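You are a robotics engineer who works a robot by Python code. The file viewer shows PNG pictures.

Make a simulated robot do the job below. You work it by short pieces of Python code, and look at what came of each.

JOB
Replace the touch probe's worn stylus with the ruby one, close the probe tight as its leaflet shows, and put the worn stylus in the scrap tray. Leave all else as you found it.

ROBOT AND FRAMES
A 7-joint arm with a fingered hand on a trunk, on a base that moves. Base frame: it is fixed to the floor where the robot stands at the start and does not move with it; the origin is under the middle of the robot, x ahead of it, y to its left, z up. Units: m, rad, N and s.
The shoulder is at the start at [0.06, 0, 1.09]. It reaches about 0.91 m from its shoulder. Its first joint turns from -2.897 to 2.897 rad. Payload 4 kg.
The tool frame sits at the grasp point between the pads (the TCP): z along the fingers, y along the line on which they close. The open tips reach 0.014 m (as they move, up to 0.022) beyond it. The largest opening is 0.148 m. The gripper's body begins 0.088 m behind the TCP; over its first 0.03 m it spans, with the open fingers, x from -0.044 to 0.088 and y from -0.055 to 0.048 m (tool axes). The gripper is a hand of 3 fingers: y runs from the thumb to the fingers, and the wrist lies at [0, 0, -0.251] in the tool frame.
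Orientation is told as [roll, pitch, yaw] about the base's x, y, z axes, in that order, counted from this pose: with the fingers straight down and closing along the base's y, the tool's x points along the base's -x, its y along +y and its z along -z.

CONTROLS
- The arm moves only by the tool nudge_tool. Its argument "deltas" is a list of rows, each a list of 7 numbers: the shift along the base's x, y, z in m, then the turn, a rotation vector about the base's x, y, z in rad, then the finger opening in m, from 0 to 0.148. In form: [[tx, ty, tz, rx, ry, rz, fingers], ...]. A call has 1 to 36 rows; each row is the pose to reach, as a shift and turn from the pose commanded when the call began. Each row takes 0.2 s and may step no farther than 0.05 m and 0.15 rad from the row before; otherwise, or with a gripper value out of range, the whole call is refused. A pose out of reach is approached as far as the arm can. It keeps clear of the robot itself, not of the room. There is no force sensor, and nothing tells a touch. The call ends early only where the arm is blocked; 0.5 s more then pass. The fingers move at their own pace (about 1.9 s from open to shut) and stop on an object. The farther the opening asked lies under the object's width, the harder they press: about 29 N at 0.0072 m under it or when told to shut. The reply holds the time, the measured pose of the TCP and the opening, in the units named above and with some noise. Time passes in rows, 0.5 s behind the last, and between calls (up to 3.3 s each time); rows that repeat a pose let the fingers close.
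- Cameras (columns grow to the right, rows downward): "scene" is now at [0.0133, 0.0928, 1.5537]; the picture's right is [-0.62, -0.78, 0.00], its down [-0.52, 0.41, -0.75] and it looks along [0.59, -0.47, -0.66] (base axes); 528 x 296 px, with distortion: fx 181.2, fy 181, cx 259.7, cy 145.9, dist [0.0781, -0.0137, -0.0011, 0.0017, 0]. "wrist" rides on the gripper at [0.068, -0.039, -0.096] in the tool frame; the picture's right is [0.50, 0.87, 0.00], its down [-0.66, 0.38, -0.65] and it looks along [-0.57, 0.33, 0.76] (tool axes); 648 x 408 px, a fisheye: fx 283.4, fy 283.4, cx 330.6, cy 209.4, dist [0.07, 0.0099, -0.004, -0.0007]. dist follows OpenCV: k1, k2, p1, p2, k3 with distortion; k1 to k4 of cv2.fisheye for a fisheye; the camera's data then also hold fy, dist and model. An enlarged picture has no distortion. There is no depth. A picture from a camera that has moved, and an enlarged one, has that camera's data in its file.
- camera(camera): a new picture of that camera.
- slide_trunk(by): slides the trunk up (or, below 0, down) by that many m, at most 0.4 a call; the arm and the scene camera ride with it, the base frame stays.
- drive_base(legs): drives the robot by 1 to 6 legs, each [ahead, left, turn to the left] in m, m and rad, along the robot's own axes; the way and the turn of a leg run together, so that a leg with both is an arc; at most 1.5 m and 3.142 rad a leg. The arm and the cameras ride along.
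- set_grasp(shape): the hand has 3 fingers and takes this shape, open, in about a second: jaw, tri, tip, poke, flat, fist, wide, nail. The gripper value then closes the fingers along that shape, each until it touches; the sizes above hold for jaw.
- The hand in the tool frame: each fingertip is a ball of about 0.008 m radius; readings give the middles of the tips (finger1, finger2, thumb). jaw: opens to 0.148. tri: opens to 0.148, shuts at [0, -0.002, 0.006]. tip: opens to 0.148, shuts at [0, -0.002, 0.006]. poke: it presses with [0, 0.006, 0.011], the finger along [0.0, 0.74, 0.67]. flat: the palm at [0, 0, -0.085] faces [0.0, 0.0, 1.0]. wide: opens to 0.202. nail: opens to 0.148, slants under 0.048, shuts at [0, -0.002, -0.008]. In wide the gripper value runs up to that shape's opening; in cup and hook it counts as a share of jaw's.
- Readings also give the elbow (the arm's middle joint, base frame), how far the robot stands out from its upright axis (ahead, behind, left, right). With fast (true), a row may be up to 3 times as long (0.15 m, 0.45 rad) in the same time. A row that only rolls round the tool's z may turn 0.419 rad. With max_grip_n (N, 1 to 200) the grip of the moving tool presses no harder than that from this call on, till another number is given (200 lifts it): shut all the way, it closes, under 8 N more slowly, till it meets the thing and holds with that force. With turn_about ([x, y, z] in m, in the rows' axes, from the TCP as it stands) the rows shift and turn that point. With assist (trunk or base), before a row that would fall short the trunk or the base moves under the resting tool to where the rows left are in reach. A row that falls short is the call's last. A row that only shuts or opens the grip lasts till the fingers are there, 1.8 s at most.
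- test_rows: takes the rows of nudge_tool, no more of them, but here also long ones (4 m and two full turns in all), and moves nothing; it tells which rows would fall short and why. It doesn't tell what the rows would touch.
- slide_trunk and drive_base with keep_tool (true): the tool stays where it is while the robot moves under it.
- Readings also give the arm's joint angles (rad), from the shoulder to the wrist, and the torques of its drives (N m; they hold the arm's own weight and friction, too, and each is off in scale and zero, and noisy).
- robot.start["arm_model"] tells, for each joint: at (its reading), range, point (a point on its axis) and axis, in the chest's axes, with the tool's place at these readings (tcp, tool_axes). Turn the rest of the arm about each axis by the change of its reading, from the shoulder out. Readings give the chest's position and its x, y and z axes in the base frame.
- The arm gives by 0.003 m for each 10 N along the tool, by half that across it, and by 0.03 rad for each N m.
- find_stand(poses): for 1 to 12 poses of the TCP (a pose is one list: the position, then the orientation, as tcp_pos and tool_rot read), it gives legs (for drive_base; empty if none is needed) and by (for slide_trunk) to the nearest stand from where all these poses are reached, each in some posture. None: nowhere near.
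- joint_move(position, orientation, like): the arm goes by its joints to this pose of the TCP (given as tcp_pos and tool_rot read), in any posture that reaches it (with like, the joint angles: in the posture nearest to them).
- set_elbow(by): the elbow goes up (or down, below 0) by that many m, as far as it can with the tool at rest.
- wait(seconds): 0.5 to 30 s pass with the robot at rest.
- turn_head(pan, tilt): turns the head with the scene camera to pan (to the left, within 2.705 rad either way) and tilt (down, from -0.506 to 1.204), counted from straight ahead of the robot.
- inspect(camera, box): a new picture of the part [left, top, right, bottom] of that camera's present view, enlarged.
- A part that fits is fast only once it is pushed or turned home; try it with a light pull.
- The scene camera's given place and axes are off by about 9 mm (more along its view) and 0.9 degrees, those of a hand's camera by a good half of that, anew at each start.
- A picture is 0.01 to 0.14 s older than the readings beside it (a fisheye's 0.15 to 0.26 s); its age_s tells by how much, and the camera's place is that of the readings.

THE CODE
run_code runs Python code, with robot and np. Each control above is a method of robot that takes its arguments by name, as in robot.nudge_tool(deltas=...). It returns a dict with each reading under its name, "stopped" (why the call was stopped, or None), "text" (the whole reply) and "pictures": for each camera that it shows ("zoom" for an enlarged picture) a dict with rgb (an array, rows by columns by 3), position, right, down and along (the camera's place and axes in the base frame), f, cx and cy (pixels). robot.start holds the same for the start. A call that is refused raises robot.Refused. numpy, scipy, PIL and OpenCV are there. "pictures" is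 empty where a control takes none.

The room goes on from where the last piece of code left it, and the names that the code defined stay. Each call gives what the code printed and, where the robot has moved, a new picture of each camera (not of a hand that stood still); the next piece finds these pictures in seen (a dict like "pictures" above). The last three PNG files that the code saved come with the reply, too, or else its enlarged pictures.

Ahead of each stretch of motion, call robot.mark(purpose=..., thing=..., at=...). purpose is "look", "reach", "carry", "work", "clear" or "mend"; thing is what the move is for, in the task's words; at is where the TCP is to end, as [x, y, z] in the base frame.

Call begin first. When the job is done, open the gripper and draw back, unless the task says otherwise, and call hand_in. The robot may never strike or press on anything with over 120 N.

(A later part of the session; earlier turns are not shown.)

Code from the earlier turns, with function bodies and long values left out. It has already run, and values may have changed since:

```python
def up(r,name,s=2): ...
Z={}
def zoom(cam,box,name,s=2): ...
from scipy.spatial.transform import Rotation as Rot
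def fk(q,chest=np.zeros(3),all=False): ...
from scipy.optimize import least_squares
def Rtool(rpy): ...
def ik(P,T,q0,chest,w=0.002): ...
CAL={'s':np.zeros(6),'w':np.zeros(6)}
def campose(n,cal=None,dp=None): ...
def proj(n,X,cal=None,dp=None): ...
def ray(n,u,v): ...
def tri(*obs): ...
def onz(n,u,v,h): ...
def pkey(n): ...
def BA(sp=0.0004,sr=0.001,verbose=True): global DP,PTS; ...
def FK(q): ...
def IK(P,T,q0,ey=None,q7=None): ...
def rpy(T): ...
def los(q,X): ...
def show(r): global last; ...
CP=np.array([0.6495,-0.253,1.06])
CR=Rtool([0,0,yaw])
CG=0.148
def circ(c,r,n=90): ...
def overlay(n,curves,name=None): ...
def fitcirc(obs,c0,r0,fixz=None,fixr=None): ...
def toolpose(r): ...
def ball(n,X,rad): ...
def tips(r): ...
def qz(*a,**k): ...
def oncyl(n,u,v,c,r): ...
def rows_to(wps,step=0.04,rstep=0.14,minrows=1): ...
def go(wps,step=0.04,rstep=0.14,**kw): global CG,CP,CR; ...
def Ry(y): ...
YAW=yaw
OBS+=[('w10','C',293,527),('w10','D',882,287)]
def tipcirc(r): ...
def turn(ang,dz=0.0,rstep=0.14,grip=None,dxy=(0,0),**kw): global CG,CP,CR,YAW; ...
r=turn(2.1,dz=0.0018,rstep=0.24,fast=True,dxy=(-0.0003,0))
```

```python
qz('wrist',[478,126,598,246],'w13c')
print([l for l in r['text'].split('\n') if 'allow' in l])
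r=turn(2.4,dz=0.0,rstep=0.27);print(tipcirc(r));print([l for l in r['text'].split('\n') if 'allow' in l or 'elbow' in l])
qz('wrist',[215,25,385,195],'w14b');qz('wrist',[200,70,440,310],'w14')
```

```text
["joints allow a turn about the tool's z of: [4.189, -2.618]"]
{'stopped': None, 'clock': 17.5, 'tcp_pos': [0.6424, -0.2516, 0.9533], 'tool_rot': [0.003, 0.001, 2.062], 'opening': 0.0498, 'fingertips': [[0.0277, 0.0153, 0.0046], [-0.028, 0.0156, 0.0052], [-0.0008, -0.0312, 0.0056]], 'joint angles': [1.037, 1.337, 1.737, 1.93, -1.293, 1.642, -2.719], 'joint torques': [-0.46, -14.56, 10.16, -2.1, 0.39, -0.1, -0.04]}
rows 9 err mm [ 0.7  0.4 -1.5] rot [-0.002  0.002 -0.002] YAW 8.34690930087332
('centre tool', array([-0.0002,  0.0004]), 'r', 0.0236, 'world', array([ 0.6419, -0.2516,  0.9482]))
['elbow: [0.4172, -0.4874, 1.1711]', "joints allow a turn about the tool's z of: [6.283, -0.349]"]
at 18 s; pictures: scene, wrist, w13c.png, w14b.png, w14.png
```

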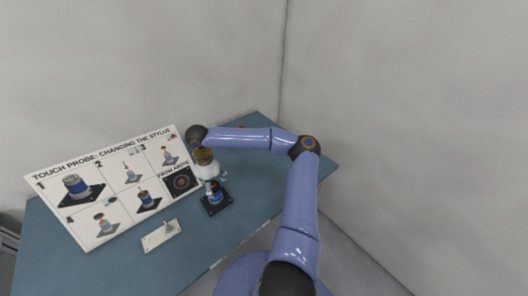

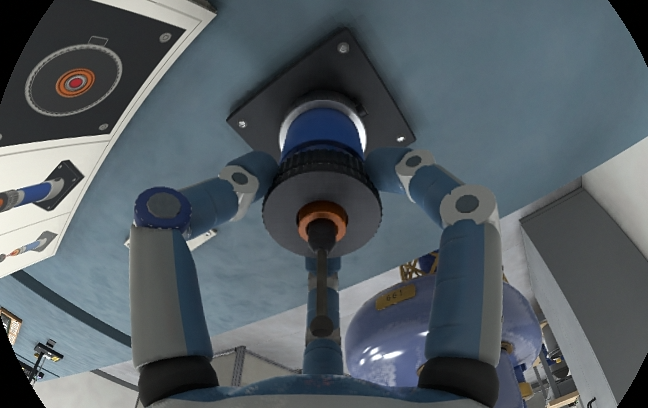

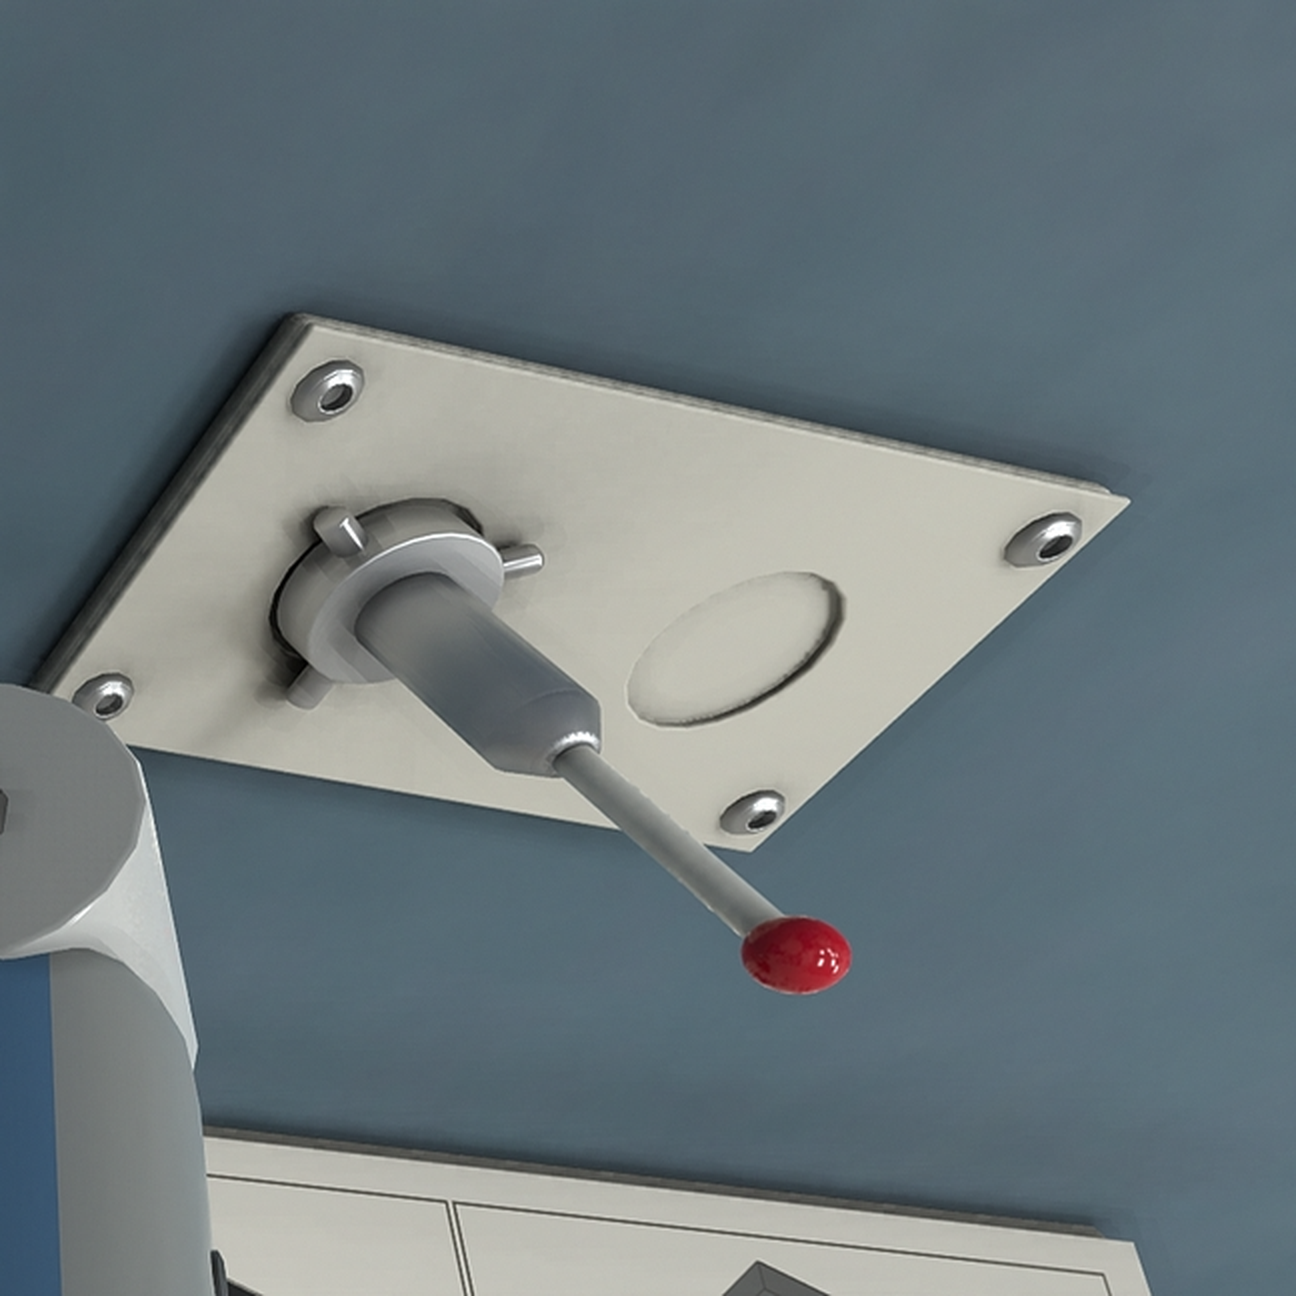

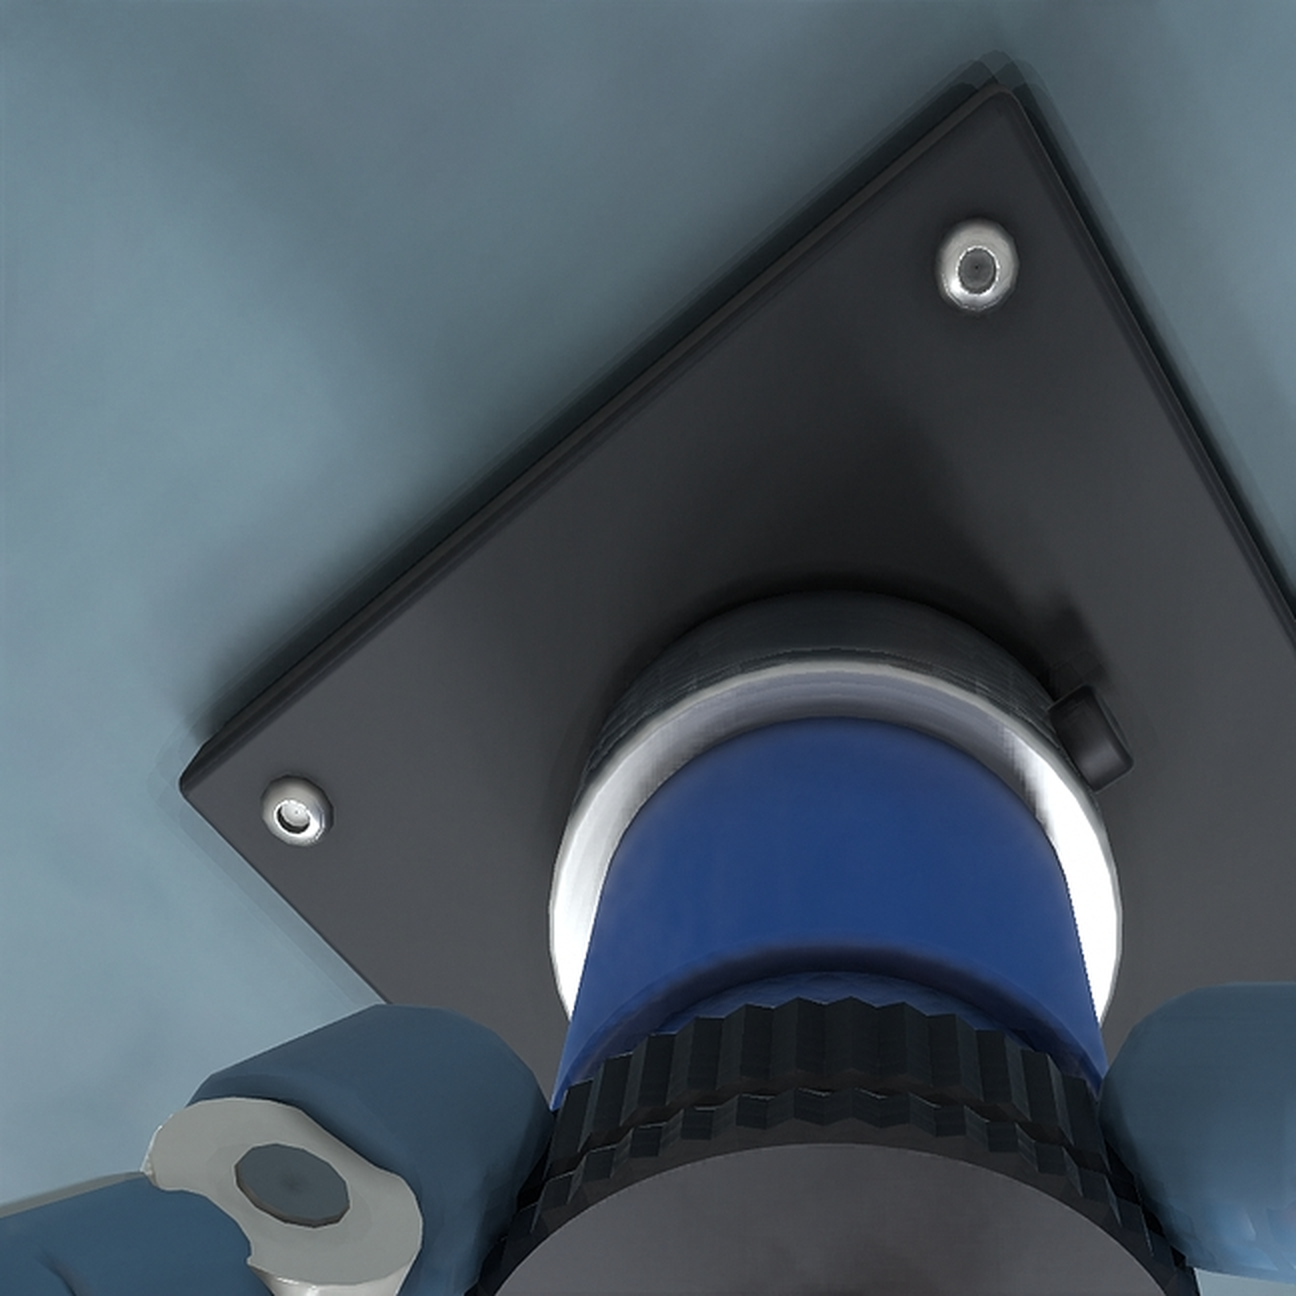

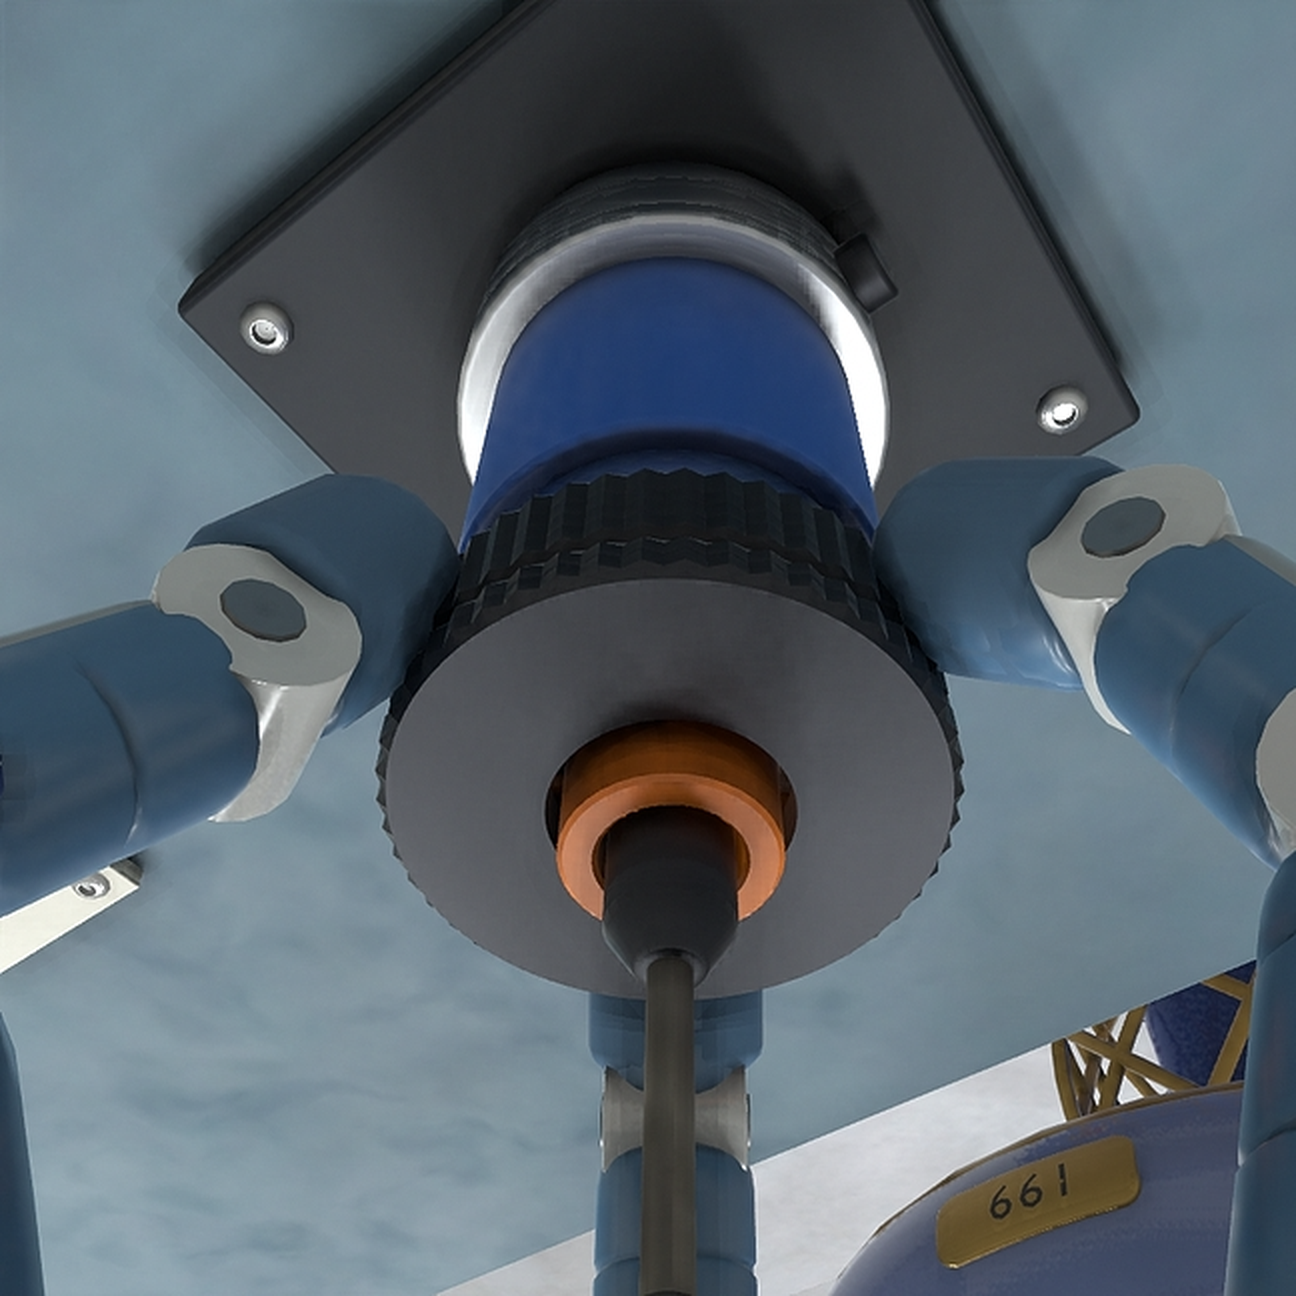

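```python
OBS+=[('w11','C',271,229),('w12b','A',307,645),('w12b','C',1029,287),('w13b','B',457,397),('w13','A',1055,163),('w14b','C',297,810),('w14b','D',978,265),('w14','B',1062,409),
('w13c','E',328,391),('w13c','G',1044,540),('w13c','H',753,812),('w13c','R',797,955),('w13c','F',104,697)]
BA()
def rewind(ang,gopen,gclose,dp=(0,0,0)):
    global CP,CR,CG,YAW
    n=int(np.ceil(abs(ang)/0.41));dp=[float(x) for x in dp]
    rows=[[0,0,0,0,0,0,gopen]]
    if any(dp): rows+=[dp+[0,0,float(np.sign(ang))*0.1,gopen]]
    rows+=[dp+[0,0,ang*i/n,gopen] for i in range(1,n+1)]+[dp+[0,0,ang,gclose]]
    r=robot.nudge_tool(deltas=rows)
    CP=CP+dp;CR=Rot.from_rotvec([0,0,ang]).as_matrix()@CR;CG=gclose;YAW+=ang;show(r)
    print('err mm',((np.array(r['tcp_pos'])-CP)*1000).round(1),'YAW',YAW,[l for l in r['text'].split('\n') if 'allow' in l or 'elbow' in l])
    return r
n=15
print(robot.test_rows(deltas=[[0,0,0,0,0,-6.0*i/n,0.068] for i in range(1,n+1)])['text'])
```

```text
cost 709.5184394976683 67
{'s': array([-0.0031,  0.0008,  0.0085, -0.    , -0.0052,  0.0002]), 'w': array([ 0.0028, -0.0035, -0.008 ,  0.0099,  0.012 ,  0.0091])} [0.0003 0.002  0.0023 0.0011 0.0011 0.0013]
A [ 0.6011 -0.2084  0.8588] [0.0003 0.0002 0.003 ]
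B [ 0.6007 -0.2973  0.8574] [0.0002 0.0002 0.003 ]
C [ 0.6804 -0.2058  0.8573] [0.0003 0.0003 0.003 ]
D [ 0.6813 -0.2967  0.8574] [0.0003 0.0003 0.003 ]
E [ 0.6213 -0.0844  0.8502] [0.0004 0.0004 0.0031]
F [ 0.6673 -0.0852  0.8503] [0.0004 0.0004 0.0031]
G [0.6226 0.0215 0.8504] [0.0005 0.0005 0.0031]
H [0.6688 0.0208 0.8503] [0.0006 0.0005 0.0031]
L1 [ 0.886  -0.5963  0.8504] [0.0022 0.0007 0.0036]
L2 [ 0.8846 -0.5959  0.8717] [0.0021 0.0007 0.0035]
L3 [ 0.8894 -0.5054  0.8505] [0.0017 0.0006 0.0034]
L4 [ 0.8883 -0.505   0.8716] [0.0017 0.0006 0.0034]
R [ 0.6445 -0.0602  0.921 ] [0.0004 0.0005 0.0031]
T [ 0.6407 -0.2518  1.0096] [0.0003 0.0003 0.003 ]
[(('s0', 'A'), [3.4, -2.0]), (('s0', 'C'), [-0.7, 2.0]), (('w0', 'A'), [-6.3, -1.5]), (('w0', 'B'), [-3.6, -1.3]), (('w0', 'C'), [7.4, -1.2]), (('w0', 'D'), [2.1, 2.5]), (('w3', 'A'), [-2.8, -1.3]), (('w3', 'B'), [-2.3, -1.3]), (('w3', 'D'), [3.1, 2.0]), (('s5', 'A'), [3.7, -2.2]), (('s5', 'C'), [-1.7, 3.5]), (('w5', 'C'), [-2.8, 10.0]), (('w5', 'D'), [-5.6, -3.7]), (('w5', 'B'), [3.9, -3.1]), (('w6', 'E'), [2.0, -0.7]), (('w10', 'C'), [1.4, 6.8]), (('w10', 'D'), [-2.0, -5.3]), (('w12b', 'A'), [-2.8, -8.7]), (('w12b', 'C'), [3.7, 7.7]), (('w13', 'A'), [-3.3, -3.5]), (('w14b', 'C'), [-7.2, -11.0]), (('w14b', 'D'), [9.7, 4.0]), (('w14', 'B'), [-5.5, 9.0])]
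dp [(('s', np.float64(0.0133), np.float64(0.0928), np.float64(1.5537)), [-0.1, -0.1, 0.0, -0.4, 0.4, -0.2]), (('s', np.float64(0.177), np.float64(-0.128), np.float64(1.5537)), [0.1, 0.1, -0.1, 0.4, -0.4, 0.2]), (('w', np.float64(0.1945), np.float64(-0.3368), np.float64(1.2743)), [-0.2, -0.2, 0.1, -1.0, 0.6, 3.4]), (('w', np.float64(0.3543), np.float64(-0.5596), np.float64(1.2747)), [-0.3, 0.1, -0.1, -0.9, -0.1, 2.2]), (('w', np.float64(0.5639), np.float64(-0.2682), np.float64(1.0485)), [-0.3, -0.5, -0.2, -0.4, 0.0, 1.0]), (('w', np.float64(0.6679), np.float64(-0.1772), np.float64(1.0475)), [1.2, -0.4, -0.3, -0.5, -2.6, -4.9]), (('w', np.float64(0.7079), np.float64(-0.293), np.float64(1.0483)), [0.3, -0.7, 1.0, -2.3, 0.8, -11.0]), (('w', np.float64(0.7141), np.float64(-0.2805), np.float64(1.048)), [-0.2, 0.8, 0.5, 1.7, 0.3, 2.7]), (('w', np.float64(0.7148), np.float64(-0.2802), np.float64(1.0478)), [-0.1, 0.8, 0.3, 1.1, 0.2, -0.2]), (('w', np.float64(0.7217), np.float64(-0.2813), np.float64(1.1563)), [-0.6, 0.2, -1.2, 0.5, 0.4, 6.7])]
centre [ 0.6409 -0.2521  0.8577]
every row is in reach
fingertips at the last pose, as now bent (base frame): [[0.651, -0.282, 0.95], [0.611, -0.243, 0.95], [0.664, -0.23, 0.95]]
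at 18 s; pictures: scene, wrist
```

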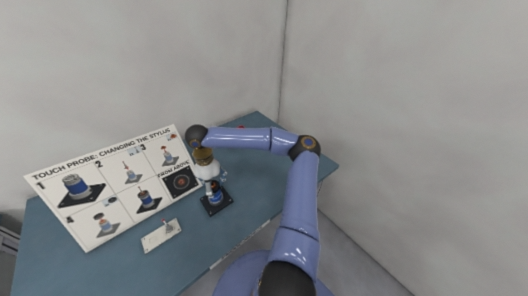

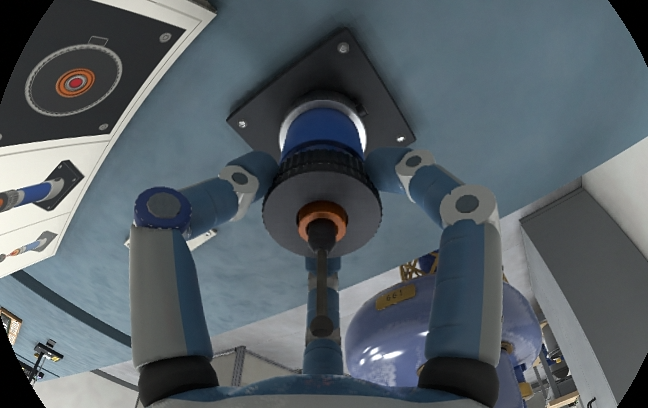

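```python
LOOSE={}
def BA(sp=0.0003,sr=0.0007,verbose=True):
    global PTS,DP
    names=sorted({o[1] for o in OBS if sum(1 for k in OBS if k[1]==o[1])>1})
    O=[o for o in OBS if o[1] in names]
    keys=sorted({pkey(o[0]) for o in O})
    S=np.array([[sp,sp,sp,sr,sr,sr]]*len(keys))
    for n,s in LOOSE.items():
        if pkey(n) in keys:S[keys.index(pkey(n))]=s
    X0=np.array([tri(*[(o[0],o[2],o[3]) for o in O if o[1]==k])[0] for k in names])
    def un(x):
        D=x[12+3*len(names):].reshape(-1,6);return {'s':x[:6],'w':x[6:12]},x[12:12+3*len(names)].reshape(-1,3),D
    lev=np.zeros((len(keys),3))
    for o in O:
        if o[0][0]=='w':
            a=Z[o[0]]['along'];h=np.r_[a[:2],0];lev[keys.index(pkey(o[0]))]=-0.078*h/np.linalg.norm(h)
    def full(D): 
        E=D.copy();E[:,:3]+=np.cross(D[:,3:]*[0,0,1],lev);return E
    def res(x):
        cal,X,D=un(x);r=[];E=full(D)
        for n,k,u,v in O:
            sig=max(1.5,0.00015*Z[n]['f']*Z[n]['s']/np.linalg.norm(X[names.index(k)]-Z[n]['position']))
            r+=list((proj(n,X[names.index(k)],cal,E[keys.index(pkey(n))])-[u,v])/sig)
        r+=list(cal['s']/[.005,.005,.008,.01,.01,.01])+list(cal['w']/[.003,.003,.004,.006,.006,.006])
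        r+=list((D/S).ravel())
        for grp in ('ABCD','EFGH'):
            zs=[X[names.index(k)][2] for k in grp];r+=list((zs-np.mean(zs))/0.0002)
        return np.array(r)
    s=least_squares(res,np.r_[CAL['s'],CAL['w'],X0.ravel(),np.zeros(6*len(keys))],x_scale=0.001)
    cal,X,D=un(s.x);CAL.update(cal);PTS=dict(zip(names,X));DP=dict(zip(keys,full(D)))
    sd=np.sqrt(np.diag(np.linalg.inv(s.jac.T@s.jac)))
    if verbose:
        print('cost',round(s.cost,1),len(O));print({k:v.round(4) for k,v in cal.items()},sd[6:12].round(4))
        for i,k in enumerate(names):print(k,X[i].round(4),sd[12+3*i:15+3*i].round(4))
        rr=s.fun[:2*len(O)].reshape(-1,2)
        print([(o[:2],e.round(1).tolist()) for o,e in zip(O,rr) if np.linalg.norm(e)>2])
        nm={pkey(o[0]):o[0] for o in O}
        print('dp',[(nm[k],(d*1000).round(1).tolist()) for k,d in zip(keys,D)])
        print('centre',np.mean([PTS[k] for k in 'ABCD'],0).round(4))
for n in ('w12b','w13b','w14b'):LOOSE[n]=[.0005,.0005,.0005,.002,.002,.04]
BA()
r=rewind(-6.0,0.068,0.0,dp=(0,0,-0.0003));print(tipcirc(r))
```

```text
cost 38.8 67
{'s': array([-0.0053,  0.0025,  0.0065,  0.0026, -0.0024,  0.0039]), 'w': array([ 0.0029, -0.0033, -0.0087,  0.0085,  0.0135,  0.0063])} [0.0004 0.002  0.0023 0.001  0.001  0.0012]
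A [ 0.6022 -0.2062  0.8594] [0.0003 0.0003 0.003 ]
B [ 0.6006 -0.2962  0.8594] [0.0003 0.0003 0.003 ]
C [ 0.682  -0.2078  0.8593] [0.0003 0.0003 0.0031]
D [ 0.6804 -0.2976  0.8595] [0.0003 0.0003 0.0031]
E [ 0.6218 -0.0842  0.8521] [0.0004 0.0004 0.0031]
F [ 0.6678 -0.0851  0.8521] [0.0004 0.0004 0.0031]
G [0.6236 0.0217 0.8522] [0.0005 0.0005 0.0031]
H [0.6697 0.0209 0.8521] [0.0006 0.0005 0.0031]
L1 [ 0.882  -0.5953  0.8554] [0.0021 0.0007 0.0035]
L2 [ 0.8806 -0.5949  0.8765] [0.0021 0.0007 0.0035]
L3 [ 0.8863 -0.505   0.8549] [0.0017 0.0006 0.0034]
L4 [ 0.8852 -0.5047  0.8758] [0.0017 0.0006 0.0033]
R [ 0.645  -0.06    0.9227] [0.0004 0.0005 0.0031]
T [ 0.6408 -0.2518  1.0111] [0.0003 0.0003 0.003 ]
[]
dp [('s1', [-0.0, 0.0, -0.0, -0.1, 0.2, 0.0]), ('s8', [0.0, -0.0, 0.0, 0.1, -0.2, -0.0]), ('w1', [-0.2, -0.1, 0.0, -0.1, 0.4, -0.1]), ('w4', [-0.0, 0.1, -0.1, 0.1, 0.1, -0.4]), ('w13c', [0.0, 0.3, 0.2, 0.0, -0.2, -5.2]), ('w12b', [-0.2, -0.6, 0.1, -1.8, 0.5, -93.3]), ('w14', [0.5, 0.1, 0.6, 0.7, -0.7, -76.0]), ('w10', [-0.3, 0.1, 0.2, 0.2, 0.3, 0.0]), ('w11', [0.8, 0.1, -0.1, 0.1, -0.8, -0.2]), ('w6', [-0.4, -0.2, -0.3, -0.3, 0.6, 0.8])]
centre [ 0.6413 -0.2519  0.8594]
{'stopped': None, 'clock': 23.4, 'tcp_pos': [0.6422, -0.2514, 0.9547], 'tool_rot': [-0.003, -0.004, 2.348], 'opening': 0.0515, 'fingertips': [[0.0285, 0.0164, 0.0055], [-0.0288, 0.0163, 0.0041], [-0.0003, -0.032, 0.0049]], 'joint angles': [0.771, 0.508, 0.881, 1.93, -0.48, 0.93, 2.7], 'joint torques': [-0.46, -11.06, 2.83, -5.95, -0.23, -0.19, -0.06]}
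err mm [0.5 0.6 0.2] YAW 2.3469093008733193 ['elbow: [0.3709, -0.3323, 1.3744]', "joints allow a turn about the tool's z of: [0.524, -6.283]"]
('centre tool', array([-0.0001,  0.0007]), 'r', 0.0247, 'world', array([ 0.6416, -0.2518,  0.9499]))
at 23 s; pictures: scene, wrist
```

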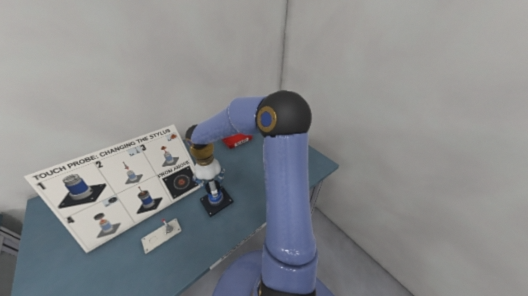

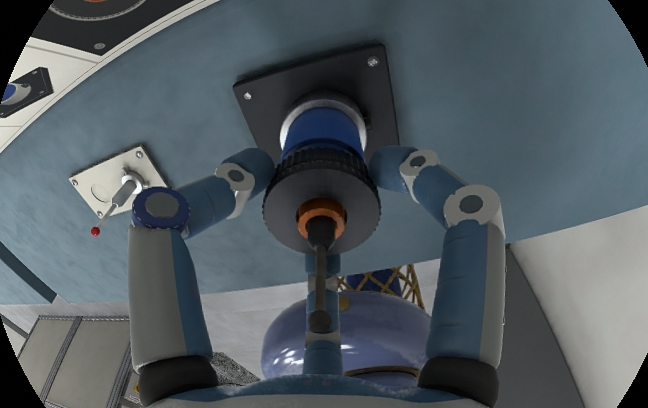

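```python
qz('wrist',[200,70,440,310],'w15')
r=turn(2.0,dz=0.0028,rstep=0.25,fast=True);print(tipcirc(r))
qz('wrist',[200,70,440,310],'w16')
print([Z[n]['position'] for n in ('w10','w11','w12','w13','w14','w15','w16')])
```

```text
{'stopped': None, 'clock': 25.5, 'tcp_pos': [0.6407, -0.2507, 0.9564], 'tool_rot': [-0.002, -0.003, -1.939], 'opening': 0.0514, 'fingertips': [[0.0285, 0.0164, 0.0055], [-0.0275, 0.016, 0.0049], [-0.0003, -0.032, 0.0049]], 'joint angles': [1.009, 0.789, 1.307, 1.934, -0.859, 1.138, 1.012], 'joint torques': [0.72, -13.63, 7.28, -7.71, -0.54, -0.12, -0.06]}
rows 8 err mm [-1.   1.3 -0.9] rot [-0.002  0.003 -0.003] YAW 4.346909300873319
('centre tool', array([0.0006, 0.0002]), 'r', 0.0242, 'world', array([ 0.6411, -0.2502,  0.9513]))
[array([ 0.7141, -0.2805,  1.048 ]), array([ 0.7148, -0.2802,  1.0478]), array([ 0.6679, -0.1772,  1.0475]), array([ 0.5639, -0.2682,  1.0485]), array([ 0.7079, -0.293 ,  1.0483]), array([ 0.7164, -0.2729,  1.05  ]), array([ 0.6286, -0.1732,  1.0505])]
at 25 s; pictures: scene, wrist, w15.png, w16.png
```

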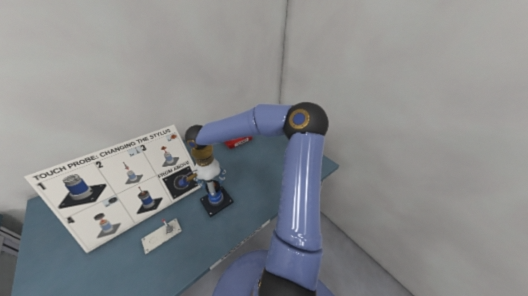

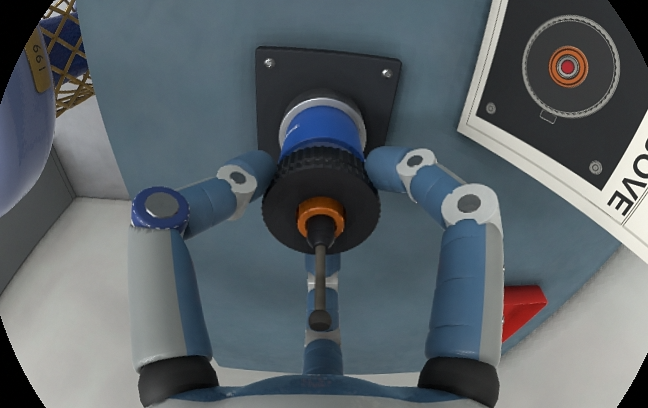

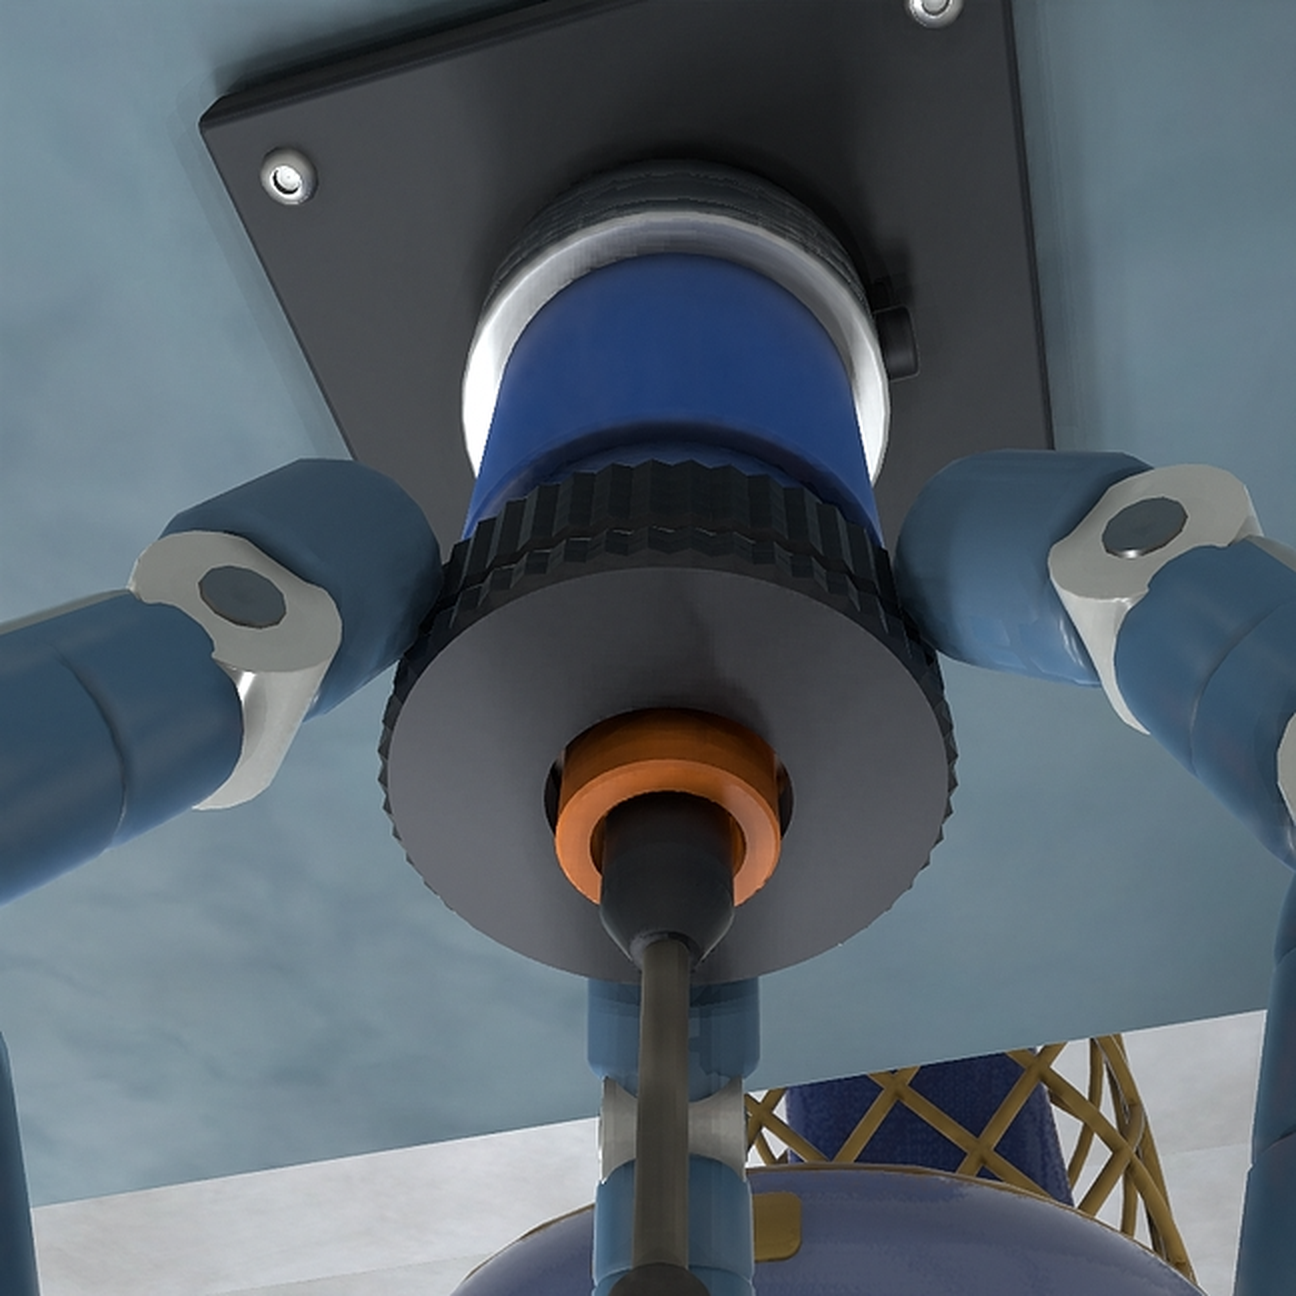

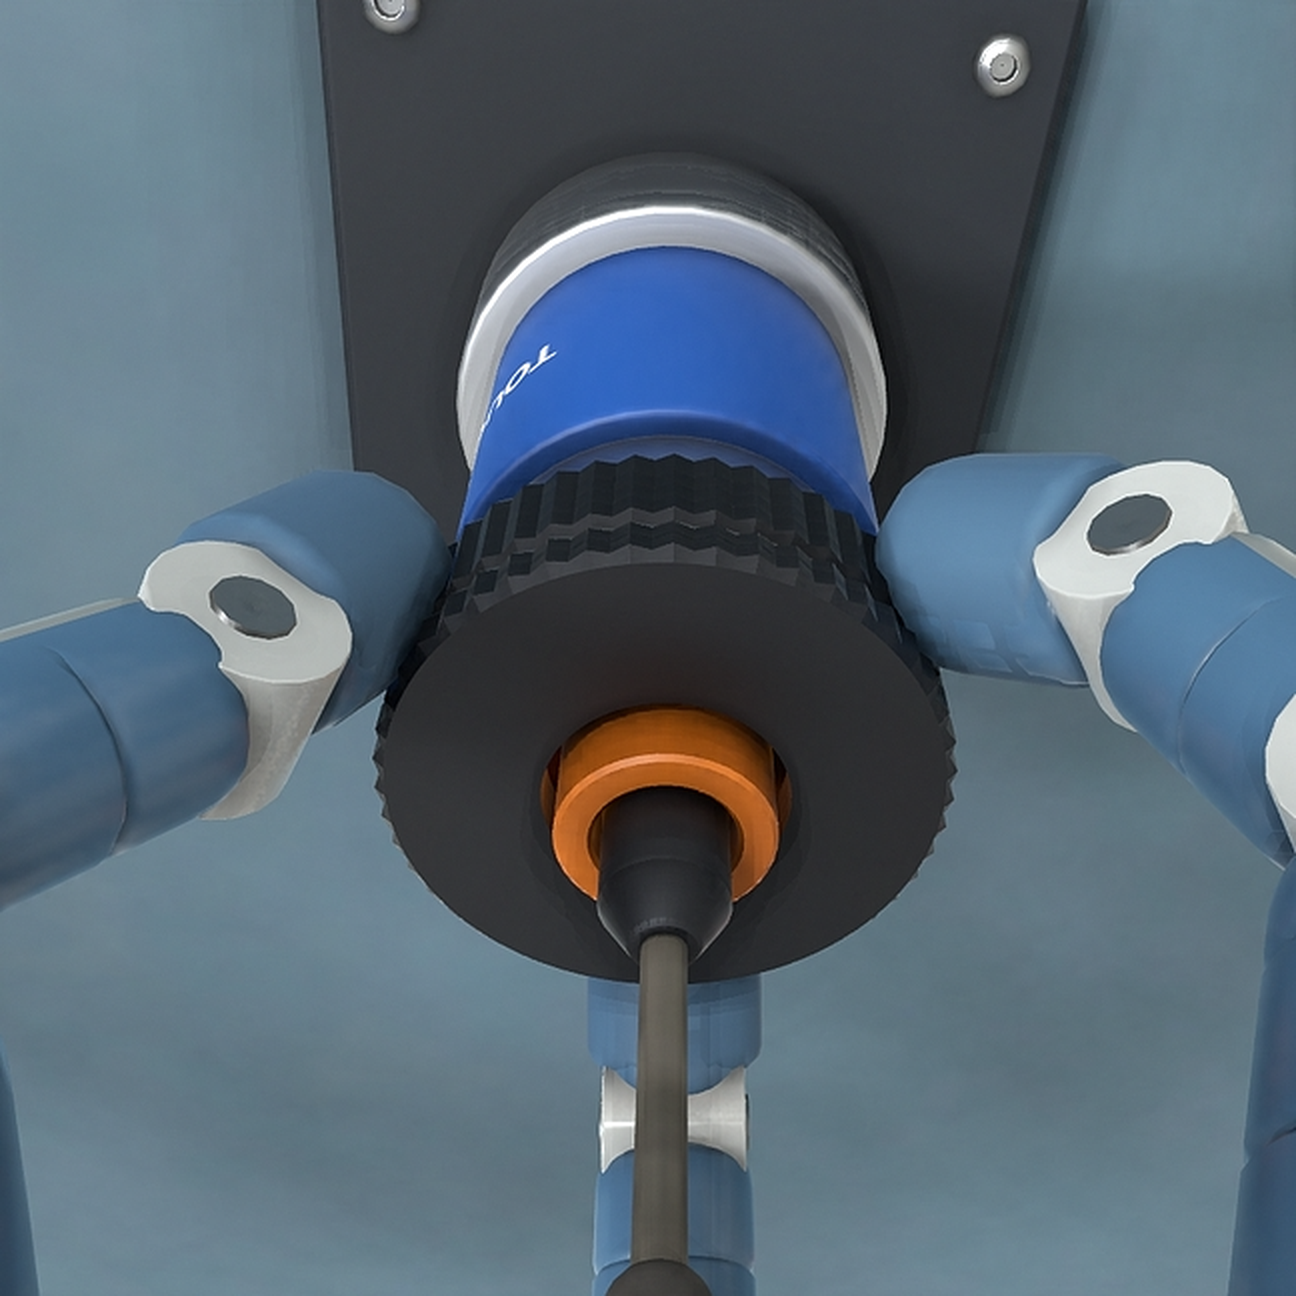

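```python
def camz(r=None):
    return robot.camera(camera='wrist')['pictures']['wrist']['position']
r=turn(2.0,dz=0.0,rstep=0.29);p=camz();print(p)
if p[2]<1.0522:
    r=turn(2.1,dz=0.0,rstep=0.3);print(camz())
print([l for l in r['text'].split('\n') if 'allow' in l])
qz('wrist',[200,70,440,310],'w17')
```

```text
{'stopped': None, 'clock': 27.3, 'tcp_pos': [0.6416, -0.2516, 0.9563], 'tool_rot': [0.0, -0.002, 0.068], 'opening': 0.0514, 'fingertips': [[0.0285, 0.0164, 0.0055], [-0.0275, 0.016, 0.0049], [-0.0003, -0.032, 0.0049]], 'joint angles': [1.063, 1.122, 1.588, 1.934, -1.143, 1.429, -0.801], 'joint torques': [-1.04, -14.69, 10.35, -5.62, -0.35, -0.78, -0.08]}
rows 7 err mm [-0.1  0.4 -1. ] rot [ 0.    -0.002  0.004] YAW 6.346909300873319
[ 0.5755 -0.2957  1.0516]
{'stopped': None, 'clock': 29.4, 'tcp_pos': [0.6421, -0.2514, 0.9566], 'tool_rot': [0.0, -0.004, 2.164], 'opening': 0.0514, 'fingertips': [[0.0274, 0.0175, 0.005], [-0.0288, 0.0156, 0.0042], [-0.0003, -0.032, 0.0049]], 'joint angles': [1.037, 1.363, 1.754, 1.932, -1.309, 1.663, -2.815], 'joint torques': [0.54, -14.4, 9.3, -2.62, 0.02, 0.28, -0.06]}
rows 7 err mm [ 0.4  0.6 -0.7] rot [0.003 0.002 0.   ] YAW 8.446909300873319
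[ 0.7118 -0.2871  1.0524]
["joints allow a turn about the tool's z of: [6.283, -0.175]"]
at 29 s; pictures: scene, wrist, w17.png
```

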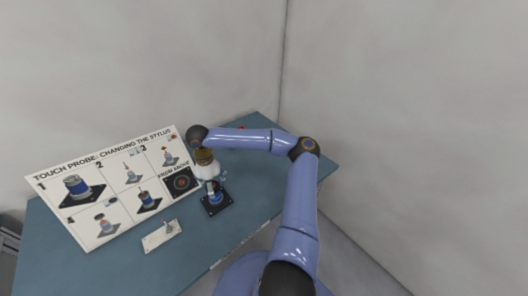

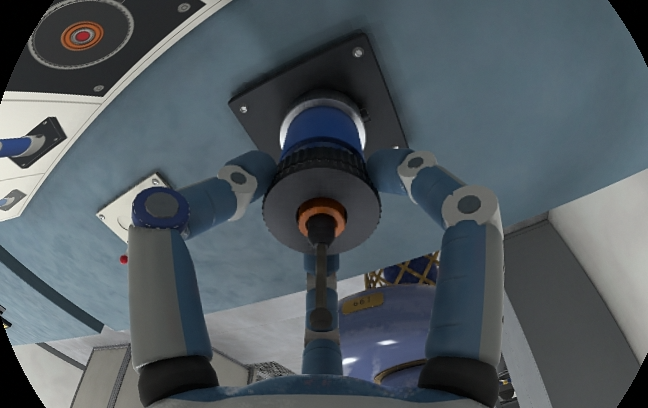

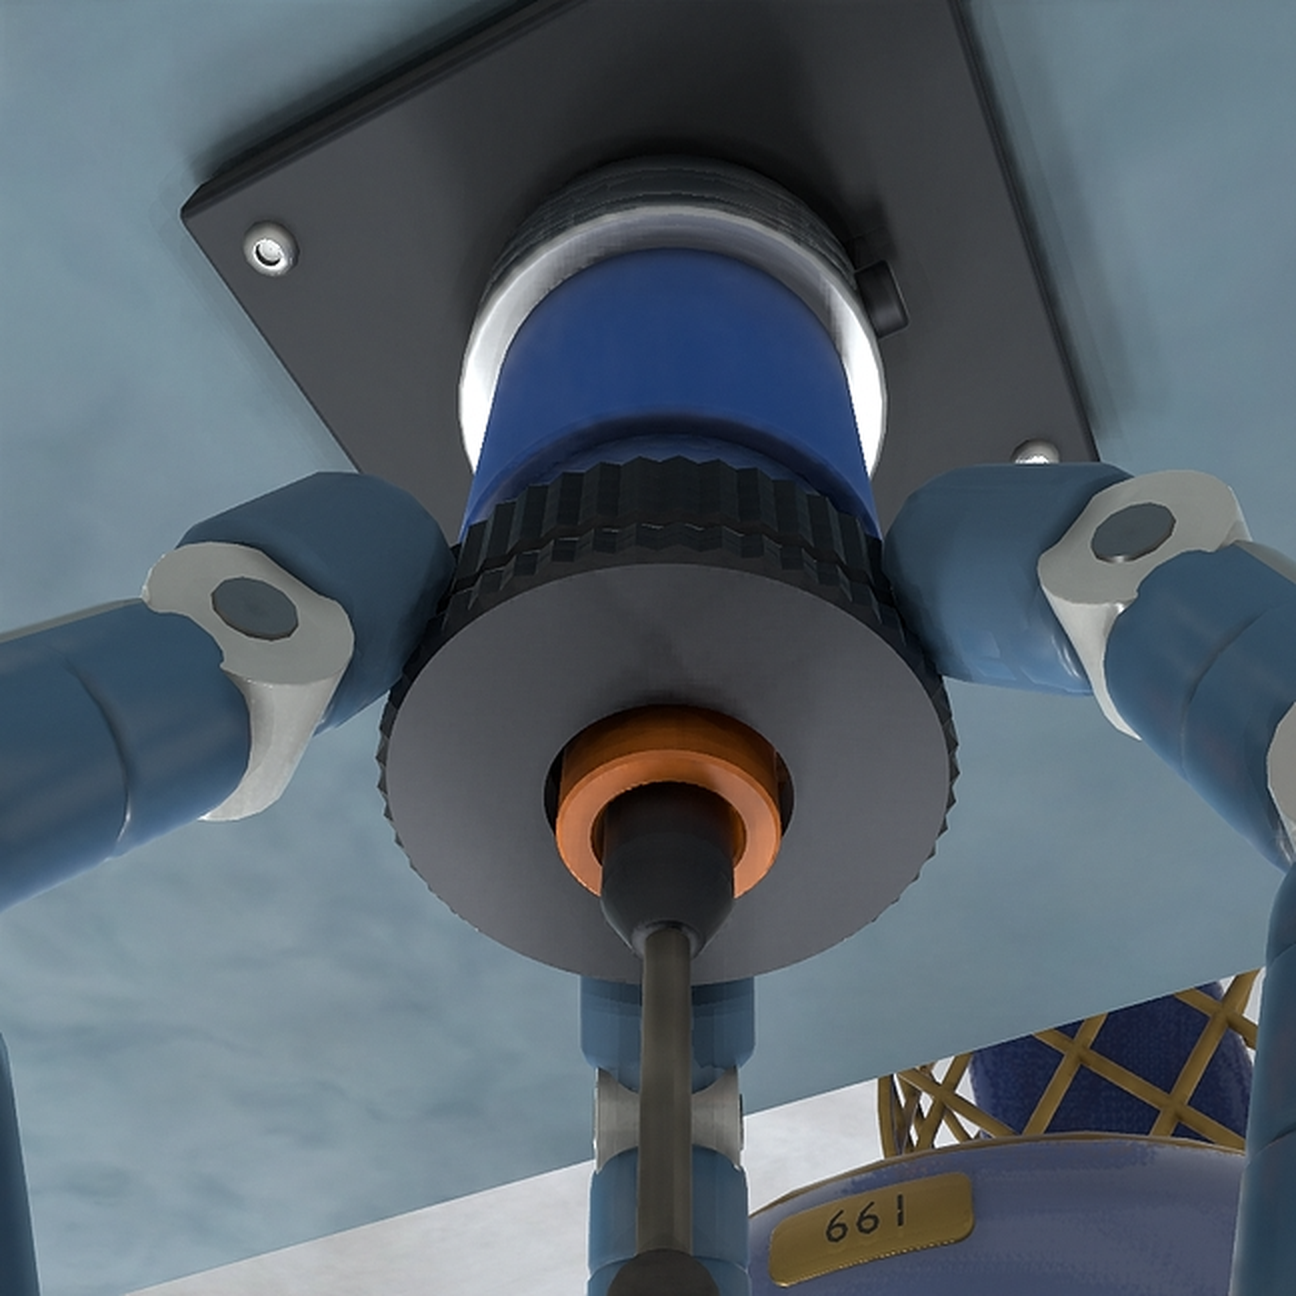

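```python
r=go([(CP+[0,0,0.003],CR,0.0)]);print(camz())
qz('wrist',[200,70,440,310],'w18')
```

```text
{'stopped': None, 'clock': 29.7, 'tcp_pos': [0.6427, -0.2518, 0.9565], 'tool_rot': [0.001, -0.004, 2.162], 'opening': 0.0514, 'fingertips': [[0.0276, 0.0168, 0.005], [-0.0282, 0.0168, 0.0046], [-0.0003, -0.032, 0.0049]], 'joint angles': [1.035, 1.36, 1.754, 1.932, -1.307, 1.665, -2.813], 'joint torques': [-0.06, -16.26, 11.98, -2.69, 0.31, 0.0, -0.07]}
rows 1 err mm [ 1.   0.2 -3.8] rot [ 0.003  0.003 -0.002]
[ 0.7119 -0.2871  1.0526]
at 30 s; pictures: scene, wrist, w18.png
```

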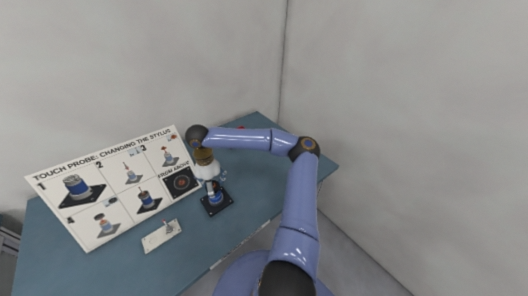

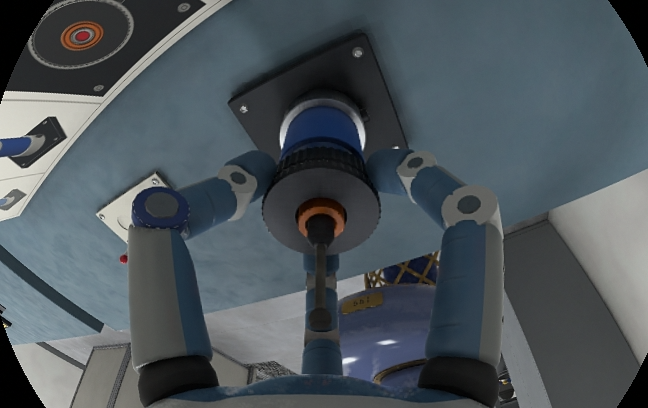

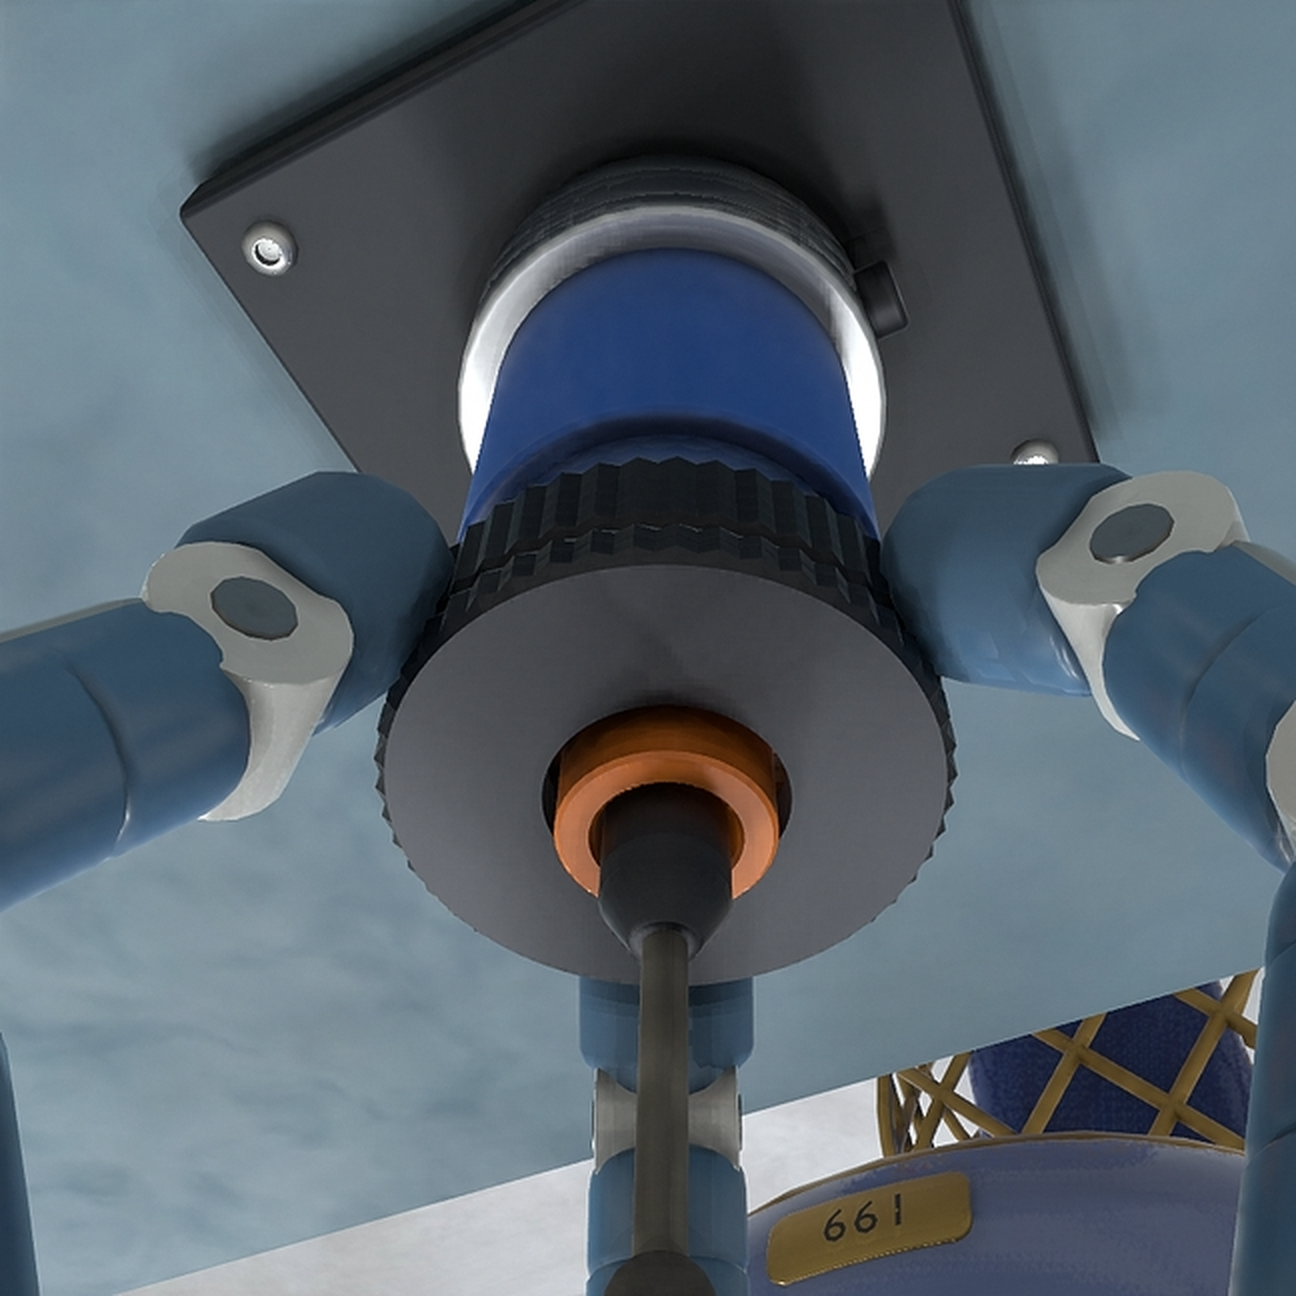

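```python
r=robot.wait(seconds=0.5);show(r);print(camz())
```

```text
{'stopped': None, 'clock': 30.2, 'tcp_pos': [0.6427, -0.2518, 0.9566], 'tool_rot': [0.001, -0.004, 2.162], 'opening': 0.0514, 'fingertips': [[0.0276, 0.0168, 0.005], [-0.0282, 0.0168, 0.0046], [-0.0003, -0.032, 0.0049]], 'joint angles': [1.035, 1.36, 1.754, 1.932, -1.307, 1.663, -2.812], 'joint torques': [-0.4, -16.06, 12.14, -2.89, 0.2, -0.06, -0.08]}
[ 0.7118 -0.2871  1.0527]
at 30 s; pictures: scene, wrist
```

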